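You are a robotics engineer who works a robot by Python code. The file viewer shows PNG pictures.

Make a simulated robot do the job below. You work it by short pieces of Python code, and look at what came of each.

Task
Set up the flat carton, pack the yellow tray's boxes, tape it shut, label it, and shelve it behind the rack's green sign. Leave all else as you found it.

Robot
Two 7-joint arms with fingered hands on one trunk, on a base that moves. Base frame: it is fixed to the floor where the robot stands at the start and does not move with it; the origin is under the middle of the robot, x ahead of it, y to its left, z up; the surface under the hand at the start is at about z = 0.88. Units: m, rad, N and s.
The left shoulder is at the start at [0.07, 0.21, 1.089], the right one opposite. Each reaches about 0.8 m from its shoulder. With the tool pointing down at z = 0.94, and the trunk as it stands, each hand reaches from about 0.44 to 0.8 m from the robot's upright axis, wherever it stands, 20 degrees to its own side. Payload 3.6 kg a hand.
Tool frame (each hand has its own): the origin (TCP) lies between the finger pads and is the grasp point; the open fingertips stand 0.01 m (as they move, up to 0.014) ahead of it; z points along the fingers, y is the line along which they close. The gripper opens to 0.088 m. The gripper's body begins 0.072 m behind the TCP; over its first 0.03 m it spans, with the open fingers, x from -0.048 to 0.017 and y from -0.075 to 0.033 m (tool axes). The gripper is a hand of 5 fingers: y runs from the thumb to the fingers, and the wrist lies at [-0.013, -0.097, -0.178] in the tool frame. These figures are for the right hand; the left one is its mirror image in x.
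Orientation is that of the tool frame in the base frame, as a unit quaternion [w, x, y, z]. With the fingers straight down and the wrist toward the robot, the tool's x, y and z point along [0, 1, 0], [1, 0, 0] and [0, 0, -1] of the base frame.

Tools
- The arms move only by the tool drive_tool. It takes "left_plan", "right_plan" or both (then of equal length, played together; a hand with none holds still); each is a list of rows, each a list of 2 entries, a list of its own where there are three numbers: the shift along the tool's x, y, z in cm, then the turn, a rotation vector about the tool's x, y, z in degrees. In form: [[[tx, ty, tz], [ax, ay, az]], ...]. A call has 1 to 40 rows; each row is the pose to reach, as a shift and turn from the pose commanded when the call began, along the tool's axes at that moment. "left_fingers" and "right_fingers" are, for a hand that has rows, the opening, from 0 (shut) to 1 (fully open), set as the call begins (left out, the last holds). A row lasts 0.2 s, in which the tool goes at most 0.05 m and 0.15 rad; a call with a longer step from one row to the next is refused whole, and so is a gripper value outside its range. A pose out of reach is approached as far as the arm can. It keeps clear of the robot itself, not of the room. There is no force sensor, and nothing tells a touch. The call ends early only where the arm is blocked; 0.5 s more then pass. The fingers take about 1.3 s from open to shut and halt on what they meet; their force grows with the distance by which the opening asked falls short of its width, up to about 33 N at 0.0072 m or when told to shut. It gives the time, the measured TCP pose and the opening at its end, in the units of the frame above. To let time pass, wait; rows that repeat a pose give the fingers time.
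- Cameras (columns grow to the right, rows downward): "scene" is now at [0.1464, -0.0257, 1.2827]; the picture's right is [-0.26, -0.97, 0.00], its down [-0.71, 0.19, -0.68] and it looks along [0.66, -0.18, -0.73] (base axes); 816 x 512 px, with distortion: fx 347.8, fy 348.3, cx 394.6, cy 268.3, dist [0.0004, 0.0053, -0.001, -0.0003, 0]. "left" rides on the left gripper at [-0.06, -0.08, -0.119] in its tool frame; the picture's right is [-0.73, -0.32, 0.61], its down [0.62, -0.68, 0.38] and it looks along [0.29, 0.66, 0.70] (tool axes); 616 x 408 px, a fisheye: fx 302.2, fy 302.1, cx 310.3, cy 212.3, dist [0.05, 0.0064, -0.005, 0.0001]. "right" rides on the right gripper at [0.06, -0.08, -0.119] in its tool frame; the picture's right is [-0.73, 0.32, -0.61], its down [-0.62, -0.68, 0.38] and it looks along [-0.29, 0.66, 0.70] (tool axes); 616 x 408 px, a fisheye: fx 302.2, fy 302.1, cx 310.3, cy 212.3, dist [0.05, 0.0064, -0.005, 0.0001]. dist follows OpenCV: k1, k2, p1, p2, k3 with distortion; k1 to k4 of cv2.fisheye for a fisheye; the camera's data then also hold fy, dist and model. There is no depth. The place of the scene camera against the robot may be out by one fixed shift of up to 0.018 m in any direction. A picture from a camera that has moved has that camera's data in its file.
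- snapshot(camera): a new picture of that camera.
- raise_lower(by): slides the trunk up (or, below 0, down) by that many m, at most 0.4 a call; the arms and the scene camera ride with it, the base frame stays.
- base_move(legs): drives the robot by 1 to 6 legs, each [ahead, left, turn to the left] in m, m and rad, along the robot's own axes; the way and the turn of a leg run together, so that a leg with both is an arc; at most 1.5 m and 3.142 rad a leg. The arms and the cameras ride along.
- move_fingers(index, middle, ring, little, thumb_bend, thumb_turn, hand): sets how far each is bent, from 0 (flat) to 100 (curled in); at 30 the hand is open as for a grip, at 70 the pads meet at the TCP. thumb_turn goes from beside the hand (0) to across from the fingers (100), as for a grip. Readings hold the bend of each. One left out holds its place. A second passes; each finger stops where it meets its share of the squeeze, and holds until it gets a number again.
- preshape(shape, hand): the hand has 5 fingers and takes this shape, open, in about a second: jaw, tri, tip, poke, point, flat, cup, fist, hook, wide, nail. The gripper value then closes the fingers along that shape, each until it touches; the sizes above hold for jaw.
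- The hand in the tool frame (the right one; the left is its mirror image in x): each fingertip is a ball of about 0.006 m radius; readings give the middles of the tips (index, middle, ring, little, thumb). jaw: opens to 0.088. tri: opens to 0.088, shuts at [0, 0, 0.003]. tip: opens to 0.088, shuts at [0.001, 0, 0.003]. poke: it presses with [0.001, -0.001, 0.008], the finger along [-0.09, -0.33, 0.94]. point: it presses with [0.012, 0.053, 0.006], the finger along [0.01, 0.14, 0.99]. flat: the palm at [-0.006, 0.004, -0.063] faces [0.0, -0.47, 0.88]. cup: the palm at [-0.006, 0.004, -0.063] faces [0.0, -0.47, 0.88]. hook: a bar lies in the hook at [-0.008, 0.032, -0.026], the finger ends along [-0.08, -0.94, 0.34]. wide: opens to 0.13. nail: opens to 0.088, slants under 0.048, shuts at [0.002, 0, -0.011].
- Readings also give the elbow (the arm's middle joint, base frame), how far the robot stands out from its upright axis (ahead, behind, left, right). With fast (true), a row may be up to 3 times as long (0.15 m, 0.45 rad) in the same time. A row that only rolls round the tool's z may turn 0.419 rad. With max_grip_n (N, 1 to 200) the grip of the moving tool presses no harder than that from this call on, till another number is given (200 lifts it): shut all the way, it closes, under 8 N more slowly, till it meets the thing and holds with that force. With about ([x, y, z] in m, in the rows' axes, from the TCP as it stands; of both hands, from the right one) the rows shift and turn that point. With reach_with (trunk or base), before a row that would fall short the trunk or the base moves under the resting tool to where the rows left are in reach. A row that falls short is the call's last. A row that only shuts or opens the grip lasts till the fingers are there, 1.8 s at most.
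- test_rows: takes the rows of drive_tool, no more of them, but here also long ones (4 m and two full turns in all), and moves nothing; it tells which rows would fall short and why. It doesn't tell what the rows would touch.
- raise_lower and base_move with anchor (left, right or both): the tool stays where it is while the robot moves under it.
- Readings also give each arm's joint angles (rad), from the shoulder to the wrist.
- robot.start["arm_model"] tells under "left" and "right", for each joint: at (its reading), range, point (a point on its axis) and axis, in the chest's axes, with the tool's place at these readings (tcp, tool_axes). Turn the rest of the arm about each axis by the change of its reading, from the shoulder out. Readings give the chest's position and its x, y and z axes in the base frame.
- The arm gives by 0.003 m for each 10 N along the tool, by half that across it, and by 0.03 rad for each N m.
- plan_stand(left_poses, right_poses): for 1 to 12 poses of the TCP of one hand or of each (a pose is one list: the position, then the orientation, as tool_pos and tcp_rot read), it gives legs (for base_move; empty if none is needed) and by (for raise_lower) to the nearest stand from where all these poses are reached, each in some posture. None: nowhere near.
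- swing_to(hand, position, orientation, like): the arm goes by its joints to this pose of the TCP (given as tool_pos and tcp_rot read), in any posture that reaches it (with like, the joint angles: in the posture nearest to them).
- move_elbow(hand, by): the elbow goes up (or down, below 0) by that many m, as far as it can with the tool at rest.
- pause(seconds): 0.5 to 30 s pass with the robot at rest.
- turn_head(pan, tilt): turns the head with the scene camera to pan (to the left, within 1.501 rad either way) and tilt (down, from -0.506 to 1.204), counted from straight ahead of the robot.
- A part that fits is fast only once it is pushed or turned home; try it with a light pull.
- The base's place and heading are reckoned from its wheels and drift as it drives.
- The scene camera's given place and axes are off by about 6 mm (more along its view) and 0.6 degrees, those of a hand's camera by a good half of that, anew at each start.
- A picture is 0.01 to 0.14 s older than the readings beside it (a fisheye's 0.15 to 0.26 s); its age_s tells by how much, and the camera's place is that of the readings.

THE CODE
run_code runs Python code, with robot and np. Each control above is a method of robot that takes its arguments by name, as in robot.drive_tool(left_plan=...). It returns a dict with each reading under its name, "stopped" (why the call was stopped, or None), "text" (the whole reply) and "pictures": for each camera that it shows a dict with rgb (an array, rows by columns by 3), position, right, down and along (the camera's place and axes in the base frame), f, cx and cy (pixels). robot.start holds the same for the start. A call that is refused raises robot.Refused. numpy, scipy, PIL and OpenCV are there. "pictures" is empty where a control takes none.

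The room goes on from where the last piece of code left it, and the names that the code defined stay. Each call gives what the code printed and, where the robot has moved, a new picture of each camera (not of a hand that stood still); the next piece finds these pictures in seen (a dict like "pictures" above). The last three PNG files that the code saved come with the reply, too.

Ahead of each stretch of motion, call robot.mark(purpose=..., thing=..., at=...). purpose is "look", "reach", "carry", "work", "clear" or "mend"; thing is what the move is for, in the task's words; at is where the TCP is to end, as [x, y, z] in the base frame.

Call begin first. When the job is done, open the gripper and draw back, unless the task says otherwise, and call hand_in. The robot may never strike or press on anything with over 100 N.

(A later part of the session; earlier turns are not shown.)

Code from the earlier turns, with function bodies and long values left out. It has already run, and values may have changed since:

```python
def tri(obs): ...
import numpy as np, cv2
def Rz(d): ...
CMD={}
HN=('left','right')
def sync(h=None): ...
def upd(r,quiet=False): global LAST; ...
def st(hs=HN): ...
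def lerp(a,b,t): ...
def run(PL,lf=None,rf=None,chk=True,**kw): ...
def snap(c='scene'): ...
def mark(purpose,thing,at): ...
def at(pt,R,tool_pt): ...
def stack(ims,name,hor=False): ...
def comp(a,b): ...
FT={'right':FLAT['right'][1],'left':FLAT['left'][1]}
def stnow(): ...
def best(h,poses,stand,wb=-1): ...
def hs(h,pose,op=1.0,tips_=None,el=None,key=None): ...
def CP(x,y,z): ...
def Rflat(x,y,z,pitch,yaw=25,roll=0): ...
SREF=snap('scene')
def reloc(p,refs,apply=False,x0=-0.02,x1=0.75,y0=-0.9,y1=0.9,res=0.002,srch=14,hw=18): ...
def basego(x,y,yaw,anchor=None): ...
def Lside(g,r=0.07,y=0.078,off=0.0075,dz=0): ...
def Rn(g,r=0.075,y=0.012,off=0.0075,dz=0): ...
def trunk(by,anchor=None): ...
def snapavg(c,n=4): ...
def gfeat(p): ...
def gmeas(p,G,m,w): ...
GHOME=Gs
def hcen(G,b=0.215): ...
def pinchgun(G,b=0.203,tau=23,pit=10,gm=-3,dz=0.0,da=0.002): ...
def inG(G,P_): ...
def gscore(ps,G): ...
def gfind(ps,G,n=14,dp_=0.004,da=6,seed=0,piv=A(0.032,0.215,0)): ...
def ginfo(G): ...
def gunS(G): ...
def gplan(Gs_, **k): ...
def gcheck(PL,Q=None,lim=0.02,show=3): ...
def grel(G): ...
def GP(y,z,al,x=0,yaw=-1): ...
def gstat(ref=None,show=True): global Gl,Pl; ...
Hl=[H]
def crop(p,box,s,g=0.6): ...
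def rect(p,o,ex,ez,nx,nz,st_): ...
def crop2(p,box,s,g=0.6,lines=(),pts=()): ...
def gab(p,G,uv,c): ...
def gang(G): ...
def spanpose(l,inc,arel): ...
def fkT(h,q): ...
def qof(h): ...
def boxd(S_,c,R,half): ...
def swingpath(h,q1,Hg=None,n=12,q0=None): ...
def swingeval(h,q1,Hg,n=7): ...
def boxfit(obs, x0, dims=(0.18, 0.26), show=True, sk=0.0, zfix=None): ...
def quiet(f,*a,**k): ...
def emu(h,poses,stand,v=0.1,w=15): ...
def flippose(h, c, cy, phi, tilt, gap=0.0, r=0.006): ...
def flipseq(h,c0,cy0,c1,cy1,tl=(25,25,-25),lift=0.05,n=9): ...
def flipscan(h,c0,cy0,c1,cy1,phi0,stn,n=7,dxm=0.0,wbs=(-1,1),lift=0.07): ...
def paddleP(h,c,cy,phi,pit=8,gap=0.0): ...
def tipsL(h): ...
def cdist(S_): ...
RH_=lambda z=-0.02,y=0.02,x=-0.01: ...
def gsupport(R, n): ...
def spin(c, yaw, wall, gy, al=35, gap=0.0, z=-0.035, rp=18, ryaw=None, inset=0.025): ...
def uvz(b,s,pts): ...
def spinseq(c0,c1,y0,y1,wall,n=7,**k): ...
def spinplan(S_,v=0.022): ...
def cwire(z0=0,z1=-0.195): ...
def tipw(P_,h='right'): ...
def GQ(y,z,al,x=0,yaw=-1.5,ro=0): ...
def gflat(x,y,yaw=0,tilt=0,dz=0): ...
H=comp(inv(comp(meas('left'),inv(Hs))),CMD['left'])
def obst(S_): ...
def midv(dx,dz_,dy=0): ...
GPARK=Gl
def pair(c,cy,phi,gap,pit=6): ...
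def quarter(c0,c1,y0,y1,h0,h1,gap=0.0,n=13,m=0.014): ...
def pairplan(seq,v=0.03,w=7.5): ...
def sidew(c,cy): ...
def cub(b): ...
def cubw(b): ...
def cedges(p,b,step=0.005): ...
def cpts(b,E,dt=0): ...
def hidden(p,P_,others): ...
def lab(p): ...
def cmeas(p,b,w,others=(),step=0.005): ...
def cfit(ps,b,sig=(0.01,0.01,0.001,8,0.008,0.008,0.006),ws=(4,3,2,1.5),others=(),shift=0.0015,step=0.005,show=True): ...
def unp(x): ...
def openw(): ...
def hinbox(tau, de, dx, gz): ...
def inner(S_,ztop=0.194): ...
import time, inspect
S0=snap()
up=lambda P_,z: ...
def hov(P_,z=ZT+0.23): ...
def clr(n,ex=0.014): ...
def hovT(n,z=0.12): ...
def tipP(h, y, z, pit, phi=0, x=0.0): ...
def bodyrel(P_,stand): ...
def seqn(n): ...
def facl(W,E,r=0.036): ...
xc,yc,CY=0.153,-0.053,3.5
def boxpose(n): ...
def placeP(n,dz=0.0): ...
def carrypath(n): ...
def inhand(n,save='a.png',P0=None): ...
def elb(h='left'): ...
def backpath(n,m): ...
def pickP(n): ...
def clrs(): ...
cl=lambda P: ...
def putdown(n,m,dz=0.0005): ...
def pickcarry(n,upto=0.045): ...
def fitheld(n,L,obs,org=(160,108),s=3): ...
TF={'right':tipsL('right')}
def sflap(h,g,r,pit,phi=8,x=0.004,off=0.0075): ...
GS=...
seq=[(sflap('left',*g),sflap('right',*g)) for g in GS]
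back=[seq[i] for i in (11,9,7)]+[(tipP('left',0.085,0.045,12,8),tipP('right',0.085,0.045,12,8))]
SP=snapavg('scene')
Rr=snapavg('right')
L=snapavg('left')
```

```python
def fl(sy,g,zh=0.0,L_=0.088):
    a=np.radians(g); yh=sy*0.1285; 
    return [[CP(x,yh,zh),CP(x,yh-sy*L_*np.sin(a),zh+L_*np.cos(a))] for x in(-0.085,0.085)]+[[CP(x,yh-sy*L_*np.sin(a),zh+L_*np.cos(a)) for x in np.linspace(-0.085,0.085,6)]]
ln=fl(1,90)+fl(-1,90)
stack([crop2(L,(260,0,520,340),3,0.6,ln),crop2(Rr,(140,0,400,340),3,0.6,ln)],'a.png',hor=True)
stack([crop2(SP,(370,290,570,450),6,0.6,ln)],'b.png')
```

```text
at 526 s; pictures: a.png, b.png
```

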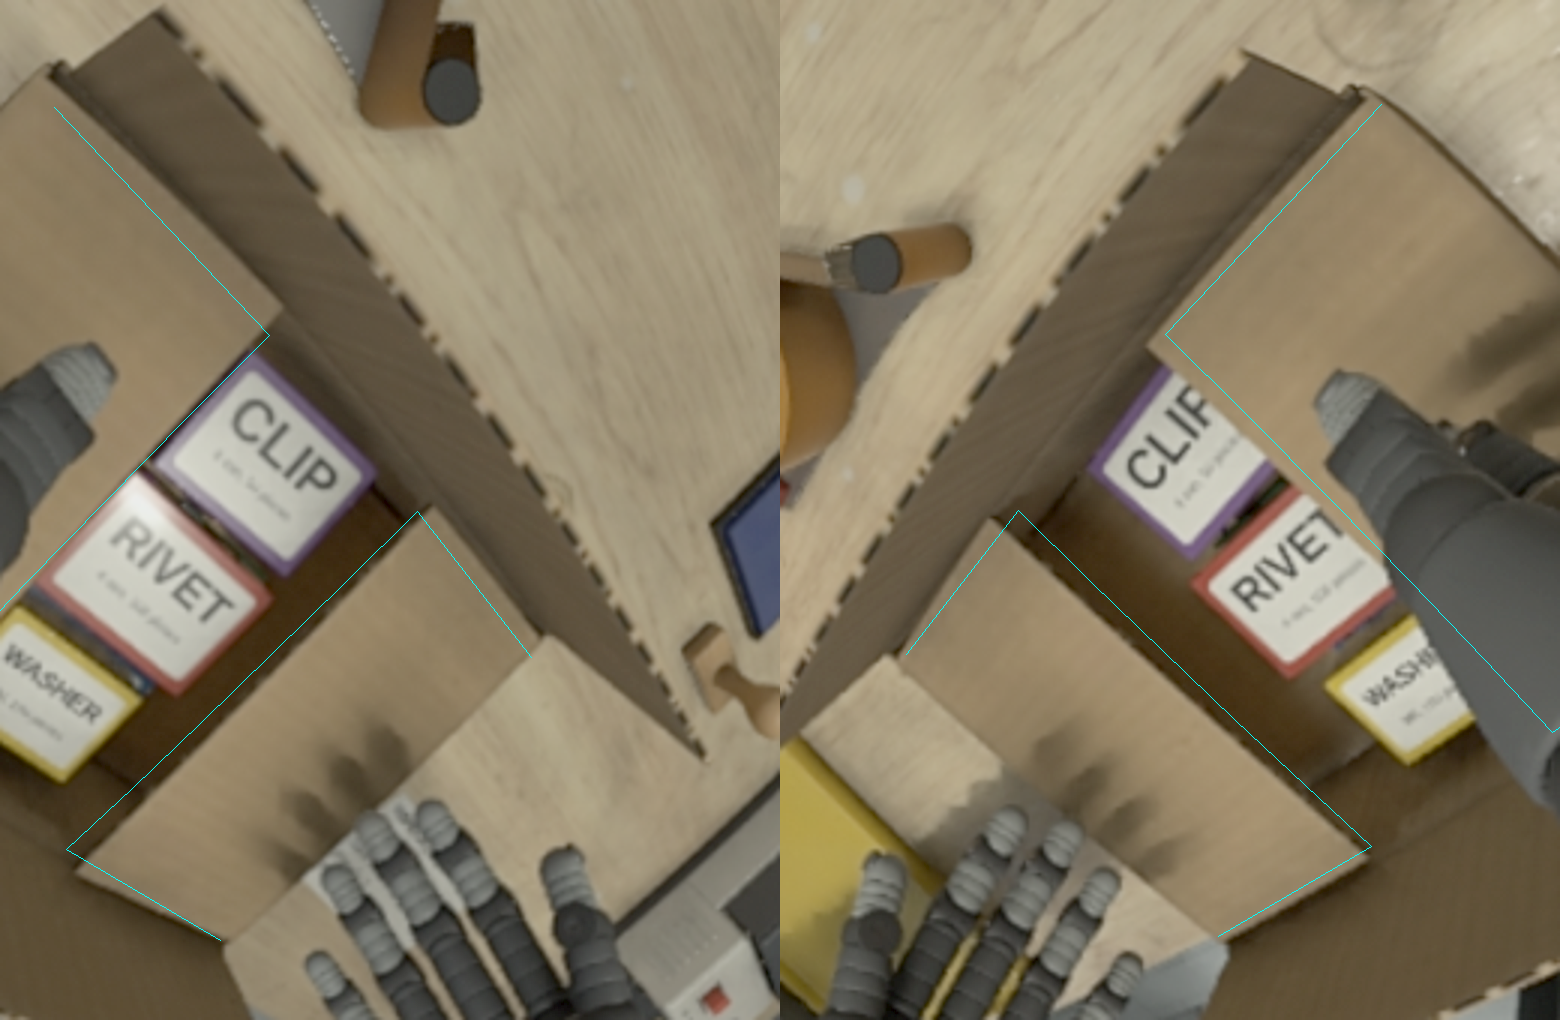

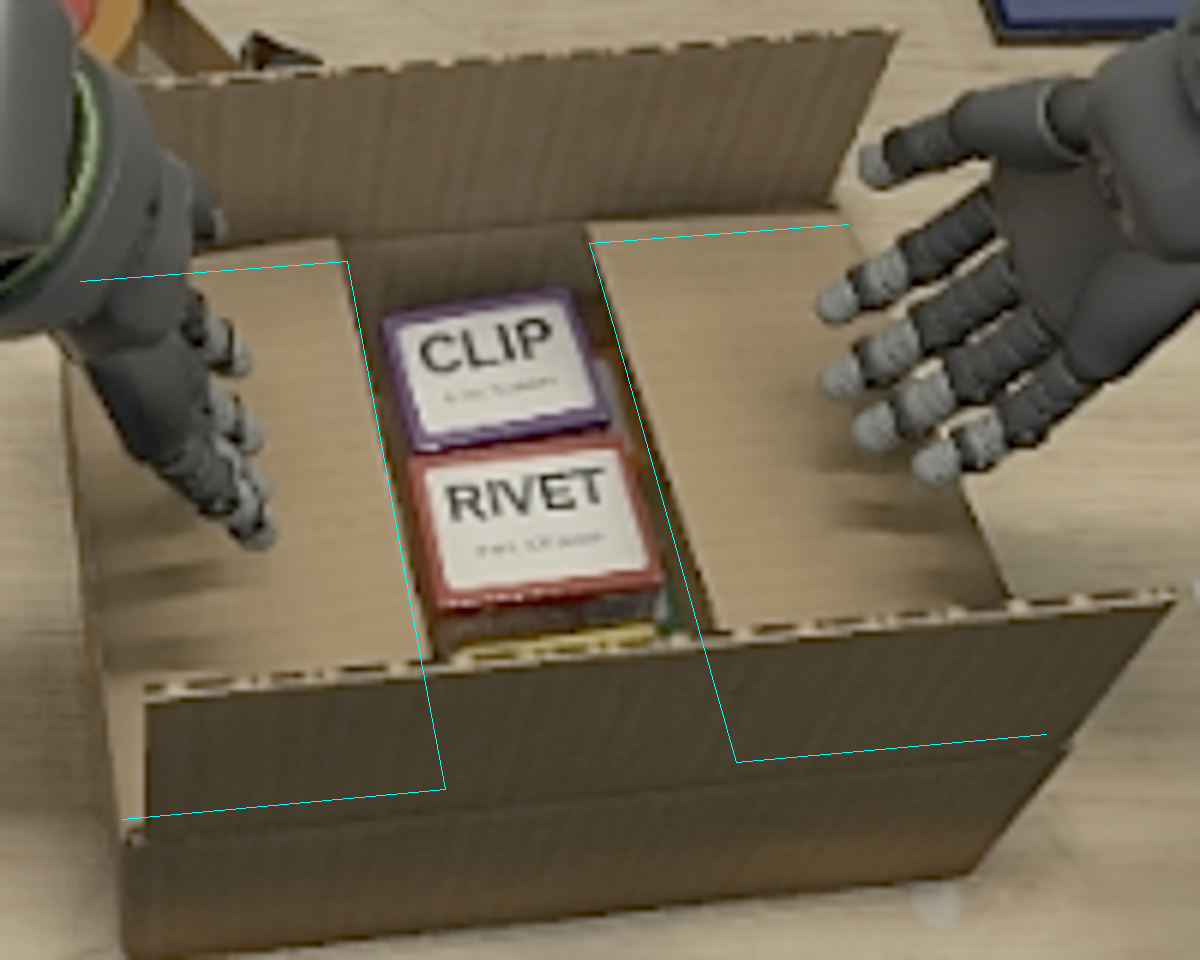

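```python
def t3(s_,l_,r_):
    o=[]
    if s_: o.append((SP,uvz((370,290),6,[s_])[0]))
    if l_: o.append((L,uvz((260,0),3,[l_])[0]))
    if r_: o.append((Rr,uvz((140,0),3,[(r_[0]-780,r_[1])])[0]))
    P=tri(o); return cl(P[0]),P[1]
print('R hinge',t3((838,212),(542,637),(1372,98))); print('R tip',t3((585,223),(428,508),(1148,347)))
print('L hinge',t3(None,(50,75),(892,655))); print('L tip',t3((337,238),(282,313),(988,520)))
print('far long tip R',t3((897,32),(707,760),(1243,50)))
print('R near tip',t3(None,(78,872),None) if 0 else '')
```

```text
R hinge (array([ 0.0913, -0.1276,  0.0993]), [0.0004, 0.0024, 0.0028])
R tip (array([ 0.0863, -0.0372,  0.1105]), [0.0011, 0.001, 0.0013])
L hinge (array([0.09  , 0.1354, 0.1011]), [0.0004, 0.0004])
L tip (array([0.0897, 0.0452, 0.1102]), [0.0014, 0.0012, 0.0007])
far long tip R (array([ 0.0942, -0.1236,  0.1924]), [0.0009, 0.0018, 0.001])
R near tip
at 526 s; pictures: none, as the robot has not moved
```

```python
G2=[(90,0.062,10),(115,0.062,5),(140,0.062,0),(160,0.062,-5),(172,0.062,-8),(181,0.062,-10)]
s2=[(sflap('left',*g),sflap('right',*g)) for g in G2]
S_=hs('right',s2[-1][1],tips_=TF['right']); l=(S_[:,:3]-CP(0,0,0))@Rz(CY); print((np.hypot(np.abs(l[:,1])-0.1255,l[:,2])-S_[:,3]).min(),(np.abs(l[:,1])-S_[:,3]).min())
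mark('work','short top flaps',s2[-1][0][0]); run(pairplan(s2,v=0.028)); st(); Rr0=snap('right')
back=[s2[i] for i in (3,2,1,0)]+[(tipP('left',0.085,0.04,12,8),tipP('right',0.085,0.04,12,8))]
mark('clear','short top flaps',back[-1][0][0]); run(pairplan(back,v=0.035))
SP=snapavg('scene'); Rr=snapavg('right'); L=snapavg('left')
stack([crop2(L,(260,0,520,340),3,0.6,ln),crop2(Rr,(140,0,400,340),3,0.6,ln)],'a.png',hor=True)
stack([crop2(SP,(370,290,570,450),6,0.6,ln),crop(Rr0,(60,60,460,400),2,0.6)],'b.png',hor=True)
```

```text
-0.0012513998798883413 0.08161338017086954
left p [0.1533 0.0004 0.9809] err mm [-1.  -2.1  1. ] deg [-0.4 -0.2  0.2] w 0.0001 bend [1.0, 1.0, 3.0, 3.0, 32.0, 0.0] 
   q [1.272, 0.438, -1.936, 1.784, -2.19, 0.934, 0.241] elbow [0.104 0.344 1.287]
right p [ 0.161  -0.103   0.9829] err mm [-0.1  5.   3. ] deg [ 0.3 -0.2  0.2] w 0.0805 bend [1.0, 2.0, 0.0, 1.0, 70.0, 0.0] 
   q [1.292, 0.761, -1.888, 1.665, 1.419, -0.808, 2.241] elbow [-0.065 -0.354  1.31 ]
chest [-0.2893  0.0936  1.3825] t 528.5
at 530 s; pictures: scene, right, left, a.png, b.png
```

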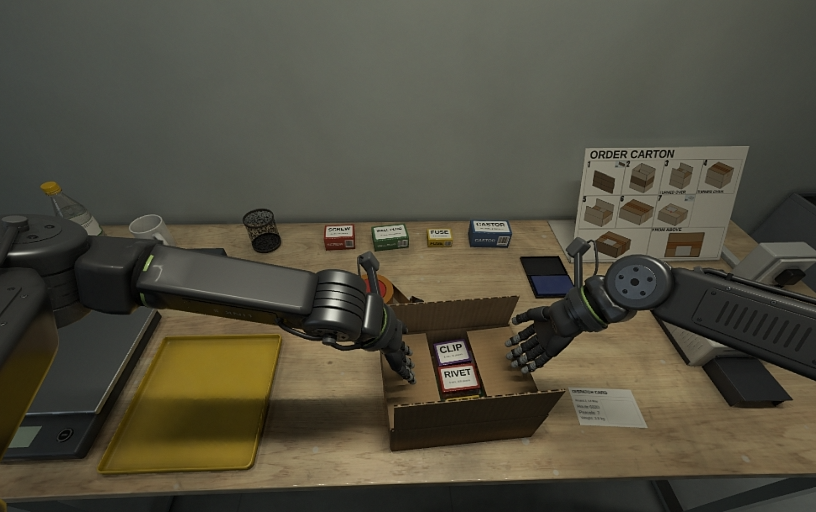

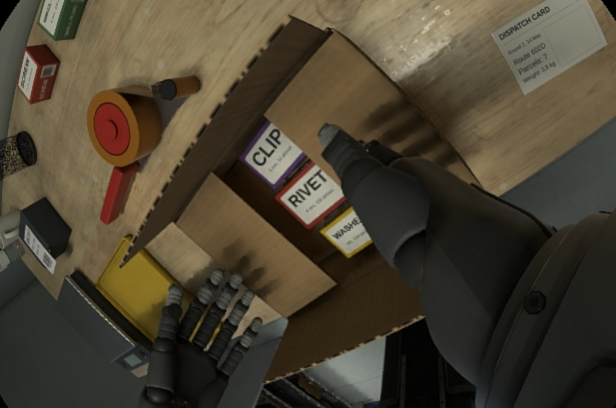

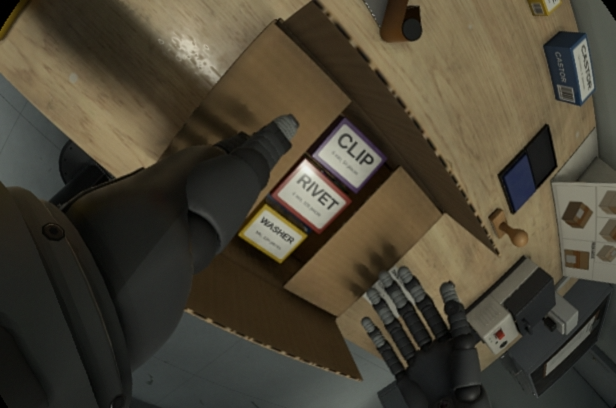

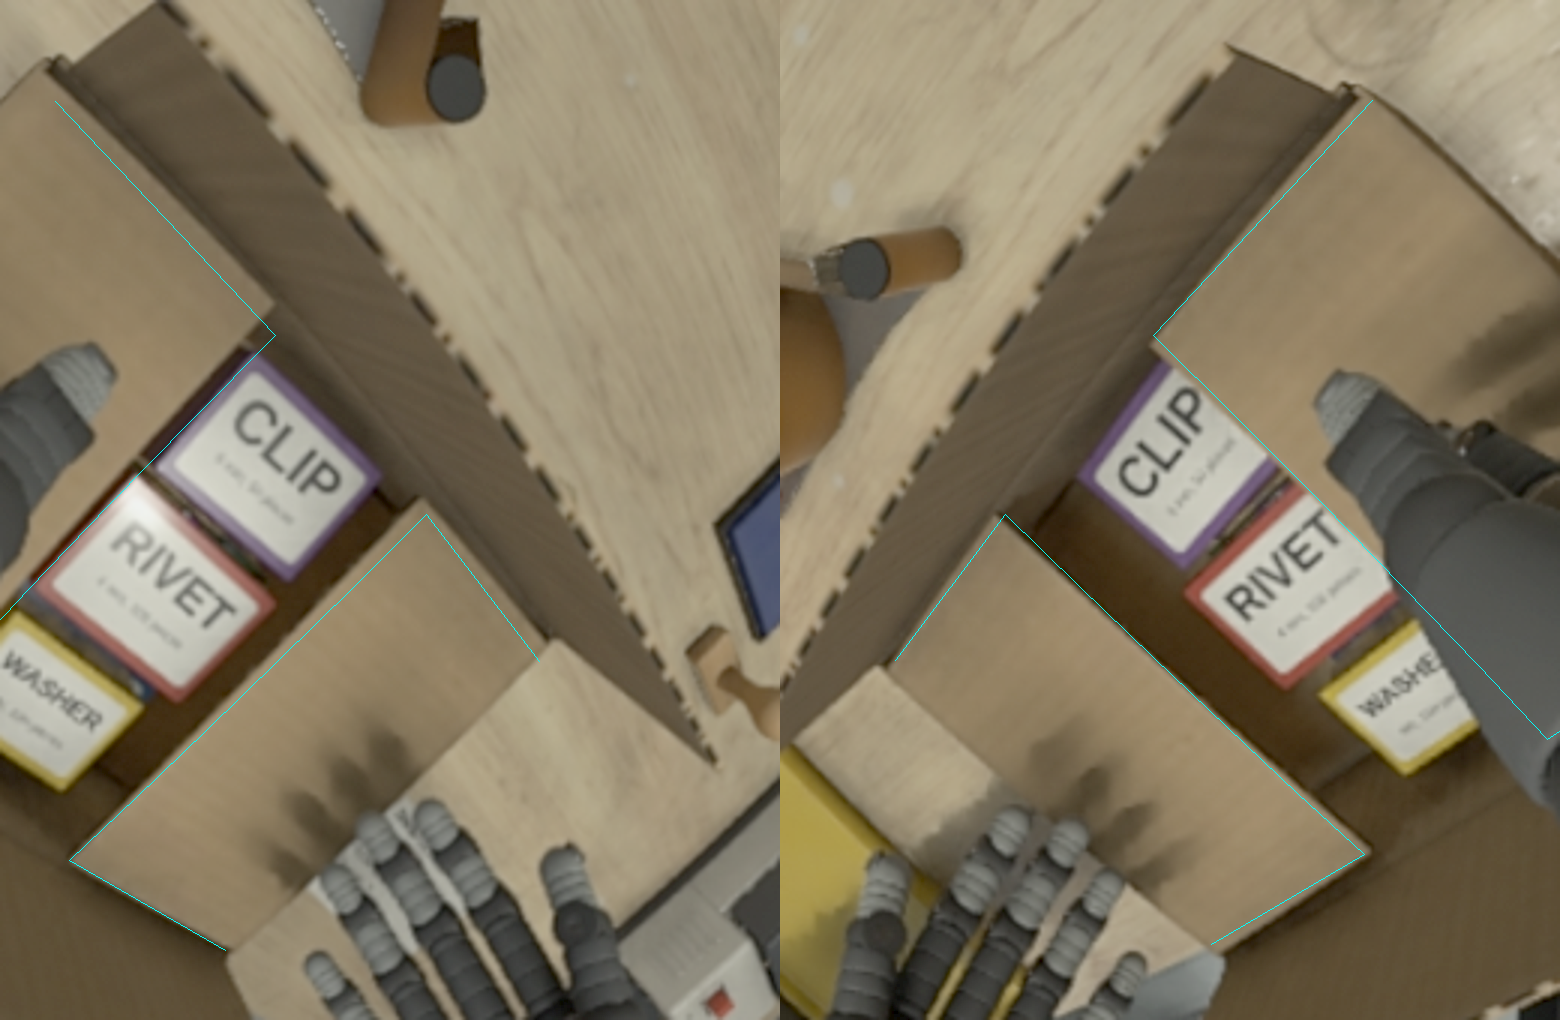

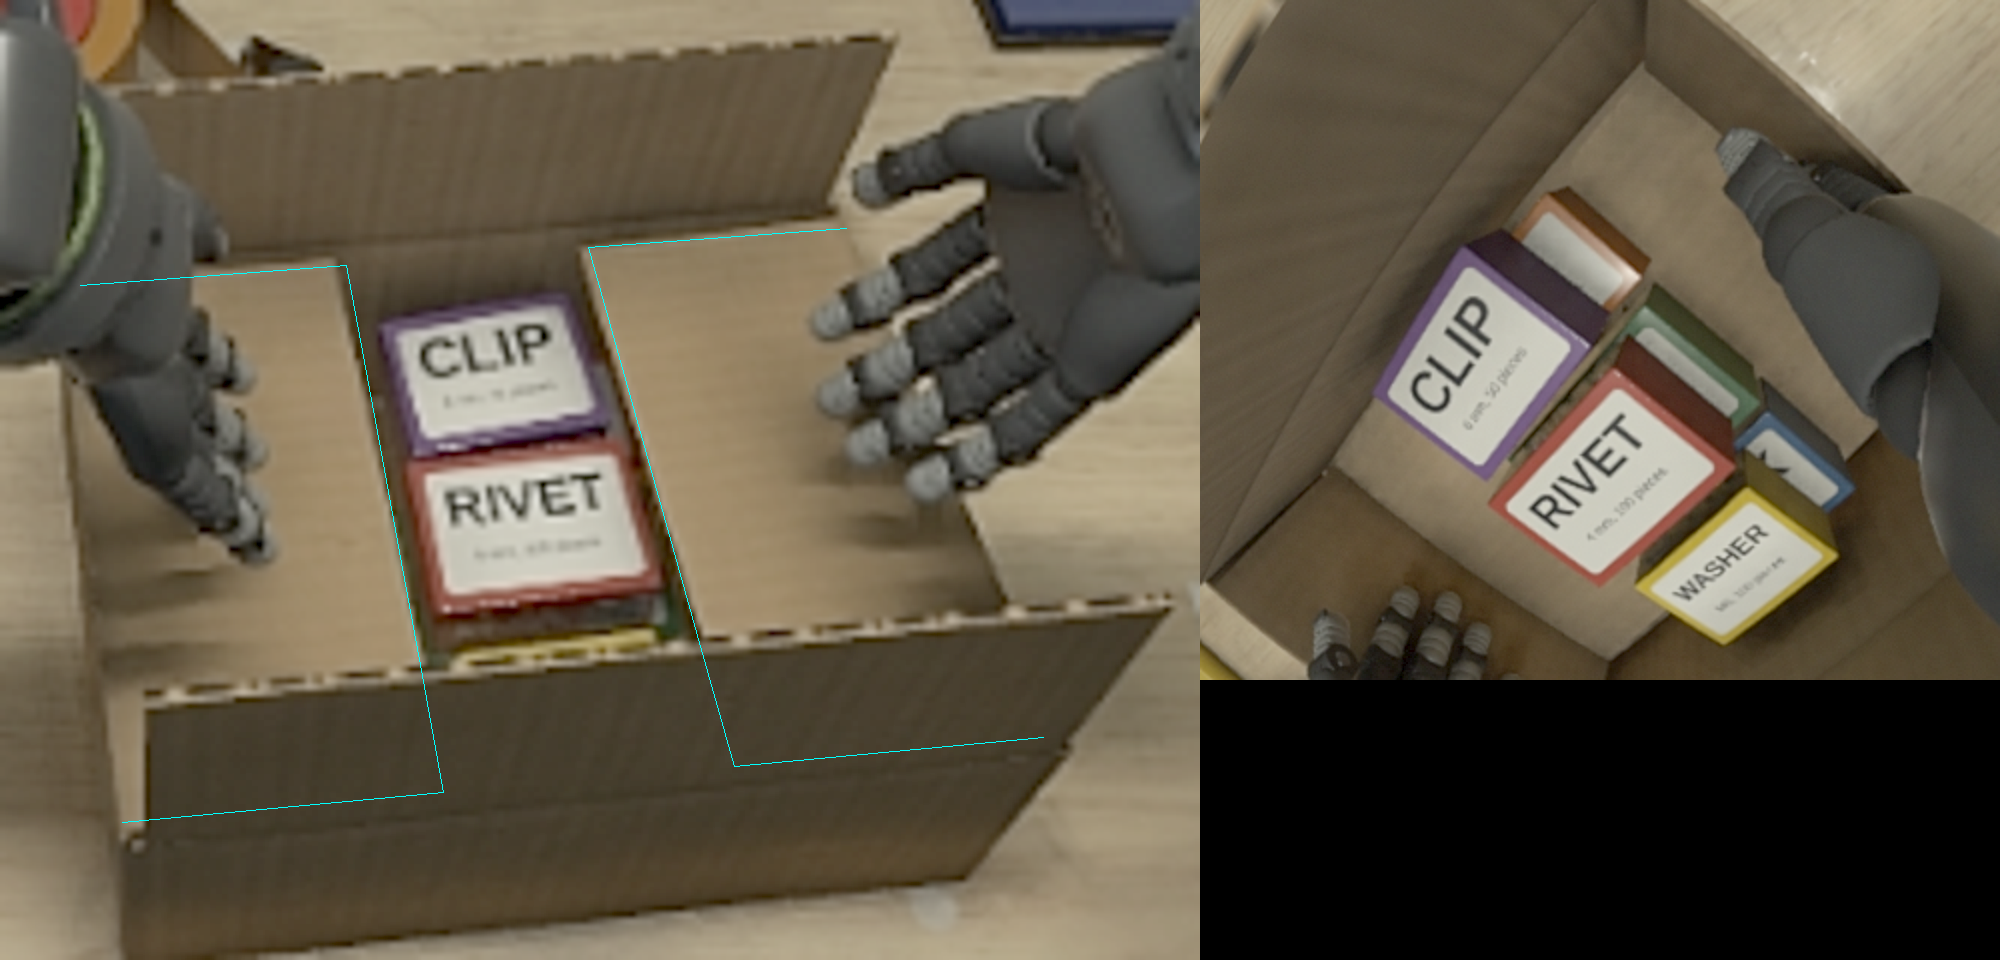

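```python
def Lfar(g,r=0.068,y=0.09,pit=25,phi=0,off=0.0075,dz=0.0):
    a=np.radians(g); return tipP('left',y,-0.0015+r*np.cos(a)+off*np.sin(a)+dz,pit,phi,0.09-r*np.sin(a)+(off+0.012*(1-np.sin(a)))*np.cos(a))
hg=lambda G:comp(G,H)
GRP={'Lfar':('left',[Lfar(g) for g in(-10,40,90)]),'Lside':('left',[Lside(g) for g in(-10,40,90)]),
 'pick':('left',[pinchgun(GPARK,0.203,23,7),up(pinchgun(GPARK,0.203,23,7),0.08)]),
 'seam':('left',[hg(GP(-0.125,0.008,84)),hg(GP(0,0.008,76)),hg(GP(0.125,0.008,68))]),
 'tear':('left',[hg(GP(0.31,0.05,45))]),
 'leg':('left',[hg(GP(0.142,-0.02,12)),hg(GP(0.142,-0.045,12))]),
 'spinL':('left',[hg(G) for G,_ in spinseq((xc,yc),(xc,yc),CY,CY+90,'L',n=3)]),
 'home':('left',[pinchgun(GHOME,0.203,23,7)]),
 'Rn':('right',[Rn(g) for g in(-10,40,90)]+[Rflat(0.026,0.012,-0.006,6,18)]),
 'back':('right',[paddleP('right',CP(0,0,-0.03),CY,80,15,0.007)]),
 'spinR':('right',[R_ for _,R_ in spinseq((xc,yc),(xc,yc),CY,CY+90,'L',n=3)])}
def table(stand,zs=(1.0,1.06,1.12,1.2,1.28,1.36),keys=None):
    print(stand)
    for k,(h,pp) in GRP.items():
        if keys and k not in keys: continue
        print('  %-6s'%k,'  '.join('%5.2f/%5.2f'%tuple(best(h,pp,(*stand,z),wb=w)[1].min() for w in(1,-1)) for z in zs))
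for s_ in [(-0.29,0.092,-10),(-0.38,-0.05,-23),(-0.38,0.0,-15),(-0.42,-0.09,-15)]: table(s_)
```

```text
(-0.29, 0.092, -10)
  Lfar    0.35/ 0.27   0.48/ 0.32   0.47/ 0.39   0.45/ 0.39   0.51/ 0.34   0.63/ 0.43
  Lside   0.27/ 0.23   0.36/ 0.32   0.32/ 0.43   0.22/ 0.56   0.23/ 0.66   0.30/ 0.68
  pick    0.51/ 0.51   0.49/ 0.49   0.43/ 0.56   0.24/ 0.65   0.10/ 0.75   0.06/ 0.83
  seam    0.29/ 0.29   0.16/ 0.16   0.07/ 0.07  -0.02/ 0.02  -0.16/ 0.07   0.00/ 0.20
  tear    0.45/ 0.45   0.37/ 0.37   0.33/ 0.33   0.34/ 0.34   0.43/ 0.43   0.48/ 0.29
  leg     0.10/ 0.10   0.19/ 0.19   0.32/ 0.32   0.43/ 0.27   0.17/ 0.10  -0.11/-0.12
  spinL  -0.30/-0.30  -0.30/-0.30  -0.30/-0.30  -0.09/-0.09   0.17/ 0.17   0.47/ 0.30
  home    0.68/ 0.68   0.76/ 0.76   0.83/ 0.83   0.78/ 0.78   0.19/ 0.19  -0.75/-0.75
  Rn     -0.16/-0.16  -0.30/-0.30  -0.30/-0.30  -0.30/-0.30  -0.30/-0.30  -0.07/-0.07
  back    0.18/ 0.18   0.22/ 0.22   0.30/ 0.30   0.46/ 0.46   0.69/ 0.68   0.76/ 0.56
  spinR  -0.01/-0.01   0.05/ 0.05   0.16/ 0.16   0.36/ 0.36   0.54/ 0.40   0.33/ 0.27
(-0.38, -0.05, -23)
  Lfar   -0.01/-0.03   0.10/ 0.10   0.19/ 0.19   0.34/ 0.29   0.42/ 0.36   0.51/ 0.42
  Lside  -0.00/-0.00   0.13/ 0.13   0.23/ 0.23   0.34/ 0.34   0.48/ 0.48   0.53/ 0.53
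  pick    0.45/ 0.45   0.54/ 0.54   0.63/ 0.71   0.69/ 0.92   0.61/ 1.04   0.42/ 0.42
  seam    0.54/ 0.54   0.40/ 0.40   0.31/ 0.31   0.24/ 0.24   0.25/ 0.25   0.33/ 0.35
  tear    0.37/ 0.28   0.37/ 0.29   0.34/ 0.24   0.26/ 0.16   0.14/ 0.08  -0.01/-0.04
  leg     0.60/ 0.55   0.61/ 0.30   0.44/ 0.16   0.21/ 0.05  -0.07/-0.08  -0.51/-0.51
  spinL   0.02/ 0.02   0.03/ 0.03   0.10/ 0.10   0.25/ 0.25   0.42/ 0.16   0.17/ 0.12
  home    0.08/ 0.29   0.08/ 0.30   0.15/ 0.15  -0.27/-0.27  -0.94/-0.94  -1.82/-1.82
  Rn      0.31/ 0.31   0.20/ 0.20   0.14/ 0.14  -0.04/ 0.14  -0.25/ 0.22  -0.17/ 0.26
  back    0.46/ 0.46   0.49/ 0.49   0.56/ 0.56   0.71/ 0.71   0.94/ 0.80   0.70/ 0.65
  spinR   0.14/ 0.14   0.20/ 0.20   0.29/ 0.29   0.48/ 0.45   0.15/ 0.15  -1.01/-1.01
(-0.38, 0.0, -15)
  Lfar    0.02/-0.00   0.18/ 0.13   0.29/ 0.24   0.40/ 0.35   0.50/ 0.40   0.57/ 0.48
  Lside  -0.01/-0.02   0.16/ 0.14   0.28/ 0.25   0.40/ 0.35   0.47/ 0.47   0.56/ 0.50
  pick    0.52/ 0.52   0.64/ 0.64   0.70/ 0.70   0.77/ 0.84   0.77/ 0.99   0.28/ 0.28
  seam    0.57/ 0.57   0.45/ 0.45   0.38/ 0.38   0.26/ 0.34   0.19/ 0.37   0.28/ 0.47
  tear    0.63/ 0.45   0.61/ 0.42   0.57/ 0.42   0.48/ 0.34   0.36/ 0.23   0.21/ 0.15
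  leg     0.52/ 0.52   0.60/ 0.47   0.56/ 0.30   0.31/ 0.21   0.04/ 0.01  -0.37/-0.37
  spinL  -0.08/-0.08  -0.06/-0.06   0.01/ 0.01   0.17/ 0.17   0.39/ 0.37   0.28/ 0.22
  home   -0.16/-0.16  -0.16/-0.16  -0.30/-0.30  -0.71/-0.71  -1.36/-1.36  -2.22/-2.22
  Rn      0.15/ 0.15   0.04/ 0.04  -0.03/-0.03  -0.07/-0.04  -0.16/ 0.05  -0.23/ 0.22
  back    0.38/ 0.38   0.41/ 0.41   0.48/ 0.48   0.64/ 0.64   0.86/ 0.86   0.90/ 0.66
  spinR   0.09/ 0.09   0.14/ 0.14   0.24/ 0.24   0.43/ 0.43   0.49/ 0.41  -0.58/-0.58
(-0.42, -0.09, -15)
  Lfar   -0.42/-0.42  -0.20/-0.20  -0.01/-0.03   0.14/ 0.10   0.23/ 0.17   0.26/ 0.22
  Lside  -0.37/-0.37  -0.14/-0.14   0.04/ 0.03   0.19/ 0.17   0.30/ 0.25   0.34/ 0.30
  pick    0.26/ 0.55   0.27/ 0.65   0.20/ 0.74   0.20/ 0.61  -0.09/-0.09  -1.02/-1.02
  seam    0.78/ 0.63   0.65/ 0.65   0.56/ 0.56   0.50/ 0.50   0.51/ 0.51   0.57/ 0.51
  tear    0.24/ 0.18   0.25/ 0.19   0.22/ 0.16   0.14/ 0.10   0.01/-0.01  -0.18/-0.18
  leg     0.69/ 0.47   0.53/ 0.38   0.37/ 0.25   0.12/ 0.08  -0.26/-0.26  -1.23/-1.23
  spinL   0.25/ 0.25   0.26/ 0.26   0.31/ 0.31   0.45/ 0.30   0.24/ 0.18  -0.24/-0.24
  home   -1.39/-1.39  -1.39/-1.39  -1.52/-1.52  -1.90/-1.90  -2.50/-2.50  -3.31/-3.31
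  Rn      0.32/ 0.32   0.31/ 0.31   0.23/ 0.25   0.01/ 0.25  -0.16/ 0.31  -0.16/ 0.26
  back    0.48/ 0.48   0.51/ 0.51   0.58/ 0.58   0.73/ 0.73   0.96/ 0.96   0.70/ 0.69
  spinR   0.16/ 0.16   0.21/ 0.21   0.31/ 0.31   0.50/ 0.44   0.01/ 0.01  -1.14/-1.14
at 530 s; pictures: none, as the robot has not moved
```

```python
def Rn2(g,yaw=20,r=0.075,y=0.012,off=0.0075,dz=0,pe=8):
    a=np.radians(g); return Rflat(-0.09+r*np.sin(a)-off*np.cos(a),y,-0.0015+r*np.cos(a)+off*np.sin(a)+dz,np.interp(g,[0,60,90],[14,16,pe]),yaw)
GRP['spinL']=('left',[hg(G) for G,_ in spinseq((xc,yc),(xc,yc),CY,CY+90,'L',n=3)+spinseq((xc,yc),(xc,yc),CY+90,CY+180,'E',n=3)])
GRP['spinR']=('right',[R_ for _,R_ in spinseq((xc,yc),(xc,yc),CY,CY+90,'L',n=3)+spinseq((xc,yc),(xc,yc),CY+90,CY+180,'E',n=3)])
res=[]
for x in (-0.36,-0.38,-0.40,-0.42):
  for y in (-0.12,-0.09,-0.06,-0.03,0.0):
    for yaw in (-28,-22,-16,-10):
      for z in (1.1,1.15,1.2):
        s_=(x,y,yaw,z); m={k:max(best(h,pp,s_,wb=w)[1].min() for w in(1,-1)) for k,(h,pp) in GRP.items() if k not in('Lside','Rn')}
        m['Rn']=best('right',[Rn2(g,30) for g in(-10,40,90)]+[Rflat(0.026,0.012,-0.006,6,30)],s_,wb=-1)[1].min()
        res.append((round(min(v for k,v in m.items() if k!='home'),2),round(m['home'],2),s_,{k:round(float(v),2) for k,v in m.items()}))
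res.sort(key=lambda r:-r[0])
for r in res[:8]: print(r)
res.sort(key=lambda r:-min(r[0],r[1]))
for r in res[:4]: print(r)
```

```text
(np.float64(0.23), np.float64(-1.23), (-0.42, -0.03, -22, 1.2), {'Lfar': 0.3, 'pick': 0.9, 'seam': 0.42, 'tear': 0.32, 'leg': 0.23, 'spinL': 0.3, 'home': -1.23, 'back': 0.87, 'spinR': 0.24, 'Rn': 0.26})
(np.float64(0.21), np.float64(-0.56), (-0.4, -0.06, -22, 1.15), {'Lfar': 0.21, 'pick': 0.79, 'seam': 0.36, 'tear': 0.29, 'leg': 0.34, 'spinL': 0.22, 'home': -0.56, 'back': 0.67, 'spinR': 0.26, 'Rn': 0.21})
(np.float64(0.2), np.float64(-0.95), (-0.42, -0.03, -22, 1.15), {'Lfar': 0.21, 'pick': 0.78, 'seam': 0.45, 'tear': 0.38, 'leg': 0.38, 'spinL': 0.2, 'home': -0.95, 'back': 0.77, 'spinR': 0.33, 'Rn': 0.25})
(np.float64(0.19), np.float64(0.09), (-0.38, -0.03, -28, 1.2), {'Lfar': 0.32, 'pick': 0.94, 'seam': 0.19, 'tear': 0.28, 'leg': 0.22, 'spinL': 0.21, 'home': 0.09, 'back': 0.8, 'spinR': 0.41, 'Rn': 0.19})
(np.float64(0.18), np.float64(-0.22), (-0.4, -0.06, -28, 1.15), {'Lfar': 0.18, 'pick': 0.81, 'seam': 0.3, 'tear': 0.23, 'leg': 0.31, 'spinL': 0.22, 'home': -0.22, 'back': 0.76, 'spinR': 0.33, 'Rn': 0.29})
(np.float64(0.18), np.float64(-0.85), (-0.4, -0.06, -22, 1.2), {'Lfar': 0.27, 'pick': 0.92, 'seam': 0.33, 'tear': 0.23, 'leg': 0.18, 'spinL': 0.32, 'home': -0.85, 'back': 0.77, 'spinR': 0.39, 'Rn': 0.22})
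(np.float64(0.18), np.float64(-0.75), (-0.4, -0.03, -22, 1.2), {'Lfar': 0.32, 'pick': 0.9, 'seam': 0.34, 'tear': 0.33, 'leg': 0.24, 'spinL': 0.25, 'home': -0.75, 'back': 0.79, 'spinR': 0.4, 'Rn': 0.18})
(np.float64(0.18), np.float64(-1.72), (-0.42, -0.06, -16, 1.2), {'Lfar': 0.21, 'pick': 0.86, 'seam': 0.49, 'tear': 0.25, 'leg': 0.18, 'spinL': 0.38, 'home': -1.72, 'back': 0.76, 'spinR': 0.38, 'Rn': 0.21})
(np.float64(0.17), np.float64(0.26), (-0.38, -0.06, -28, 1.15), {'Lfar': 0.17, 'pick': 0.72, 'seam': 0.22, 'tear': 0.24, 'leg': 0.32, 'spinL': 0.18, 'home': 0.26, 'back': 0.68, 'spinR': 0.27, 'Rn': 0.22})
(np.float64(0.14), np.float64(0.17), (-0.38, 0.0, -28, 1.2), {'Lfar': 0.38, 'pick': 0.9, 'seam': 0.2, 'tear': 0.36, 'leg': 0.27, 'spinL': 0.14, 'home': 0.17, 'back': 0.83, 'spinR': 0.42, 'Rn': 0.17})
(np.float64(0.13), np.float64(0.26), (-0.36, -0.09, -22, 1.15), {'Lfar': 0.19, 'pick': 0.81, 'seam': 0.21, 'tear': 0.19, 'leg': 0.29, 'spinL': 0.21, 'home': 0.26, 'back': 0.5, 'spinR': 0.15, 'Rn': 0.13})
(np.float64(0.13), np.float64(0.74), (-0.36, -0.06, -28, 1.15), {'Lfar': 0.13, 'pick': 0.62, 'seam': 0.15, 'tear': 0.24, 'leg': 0.31, 'spinL': 0.14, 'home': 0.74, 'back': 0.6, 'spinR': 0.21, 'Rn': 0.15})
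at 530 s; pictures: none, as the robot has not moved
```

```python
ST2=(-0.39,-0.04,-26,1.19)
for h in HN: print(h,best(h,[CMD[h]],ST2,wb=1)[:2],best(h,[CMD[h]],ST2,wb=-1)[1])
aU=tipP('left',0.09,0.115,22,4,0.03); a0=Lfar(-14)
b0=Rn2(-16,26); bU=tipP('right',0.09,0.12,15,20,-0.02); bM=at(CP(-0.12,-0.03,0.125),lerp(bU,b0,0.6)[1],FT['right'])
for g in (-16,30,90): 
    q,m,e,w=best('right',[Rn2(g,26)],ST2,wb=-1); print(g,q,m,e,w)
    q,m,e,w=best('right',[Rn2(g,26)],ST2,wb=1); print(g,q,m)
print(emu('left',[aU,up(a0,0.05),a0]+[Lfar(g) for g in(20,50,90)],ST2))
print(emu('right',[bU,bM,b0]+[Rn2(g,26) for g in(20,50,90)]+[Rflat(0.026,0.012,-0.006,6,26)],ST2))
```

```text
left (array([[ 1.7498,  1.4998, -1.5804,  2.0989, -1.2886,  1.0789, -0.5309]]), array([0.3348])) [0.3348]
right (array([[ 1.9219, -0.0584, -2.0619,  0.9846, -0.3565,  1.0785, -1.4576]]), array([0.3352])) [0.2693]
-16 [[ 1.433   0.3192 -1.5701  2.3449  0.6457 -1.2171  1.1807]] [0.1684] [[-0.1842 -0.45    1.15  ]] [[-0.1545 -0.1591  1.1638]]
-16 [[ 1.433   0.3192 -1.5701  2.3449 -2.4959  1.2169 -1.9609]] [0.1684]
30 [[ 1.5939  0.2557 -1.6749  2.1162  0.7533 -0.9993  1.1707]] [0.3971] [[-0.1701 -0.4357  1.1953]] [[-0.094  -0.1545  1.1662]]
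30 [[ 1.5939  0.2557 -1.6749  2.1162 -2.3882  0.9992 -1.9709]] [0.3971]
90 [[ 1.4134  0.2162 -1.7902  1.9205  0.3973 -0.8111  1.2464]] [0.5928] [[-0.1678 -0.424   1.1371]] [[-0.0611 -0.158   1.0777]]
90 [[ 1.0708  0.2345 -1.4594  1.9205 -2.7086  0.9546 -2.3108]] [0.1537]
(True, '9 rows: every row is in reach\n')
(False, '16 rows: right hand would fall short: row 11, 12, 13, 14, 15, 16 (row 11: the arm would meet the other arm; short by 0.006 m and 0.052 rad; the last pose is in reach with the trunk moved by -0.1 m; with reach_with the robot looks for a place from which the rows are in reach)\n')
at 530 s; pictures: scene
```

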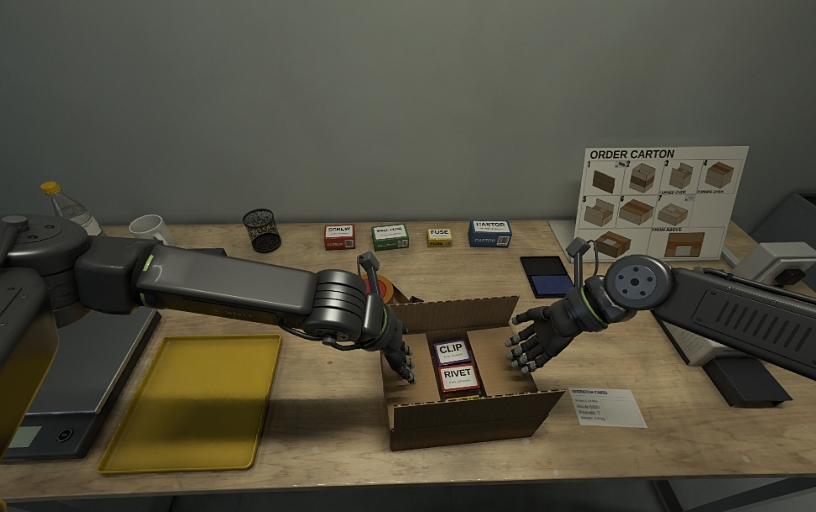

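```python
mark('reach','long top flaps',b0[0]); r=basego(*ST2[:3],anchor='both'); print(r['stopped'])
r=trunk(ST2[3]-stnow()[3],anchor='both'); print(r['stopped']); st()
SP=snapavg('scene'); print(reloc(SP,[SREF,S0],apply=False))
```

```text
stand [ -0.387  -0.044 -25.848   1.382]
None
left moved [-1.7 -2.4  1.1]
right moved [-1.6 -0.5  1.9]
None
left p [ 0.1455 -0.0097  1.103 ] err mm [-2.2 -0.7 -1.8] deg [ 0.2 -0.4 -0.1] w 0.0001 bend [0.0, 0.0, 0.0, 3.0, 32.0, 0.0] 
   q [1.698, 1.513, -1.518, 2.117, -1.297, 1.087, -0.524] elbow [-0.065  0.368  1.198]
right p [ 0.153  -0.1001  1.1056] err mm [0.2 0.8 1.6] deg [-0.2 -0.2 -0.4] w 0.0805 bend [1.0, 0.0, 0.0, 1.0, 70.0, 0.0] 
   q [1.632, 0.01, -1.473, 1.014, 2.093, -1.274, 1.97] elbow [-0.137 -0.373  1.211]
chest [-0.3898 -0.0444  1.1905] t 538.1
reloc n 452 inl 217 d mm [2.6 2.3] deg -0.18 rms 1.18 span [ 0.04 -0.62] [0.63 0.47]
[ 0.0026  0.0023 -0.1823]
at 538 s; pictures: scene
```

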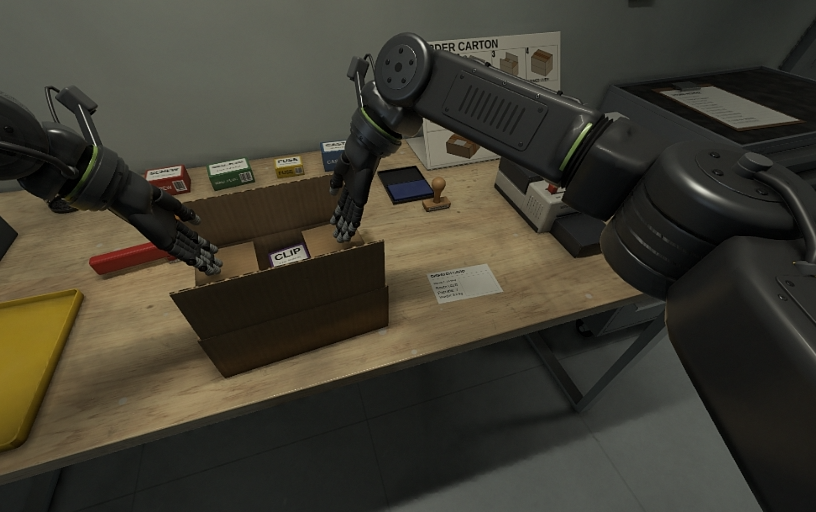

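```python
mark('look','carton',CMD['left'][0]); upd(robot.turn_head(pan=0.52,tilt=0.66))
SP=snapavg('scene'); reloc(SP,[SREF,S0],apply=True)
for h in HN: sync(h)
SP=snapavg('scene'); Rr=snapavg('right'); L=snapavg('left')
stack([crop2(SP,(270,160,570,420),4,0.6,cwire(-0.102,0.09))],'a.png'); stack([crop2(L,(160,0,520,400),2,0.6,cwire(-0.102,0.09)),crop2(Rr,(100,0,460,400),2,0.6,cwire(-0.102,0.09))],'b.png',hor=True)
```

```text
reloc n 523 inl 245 d mm [2.1 1.8] deg -0.14 rms 1.32 span [ 0.01 -0.62] [0.63 0.58]
at 539 s; pictures: scene, a.png, b.png
```

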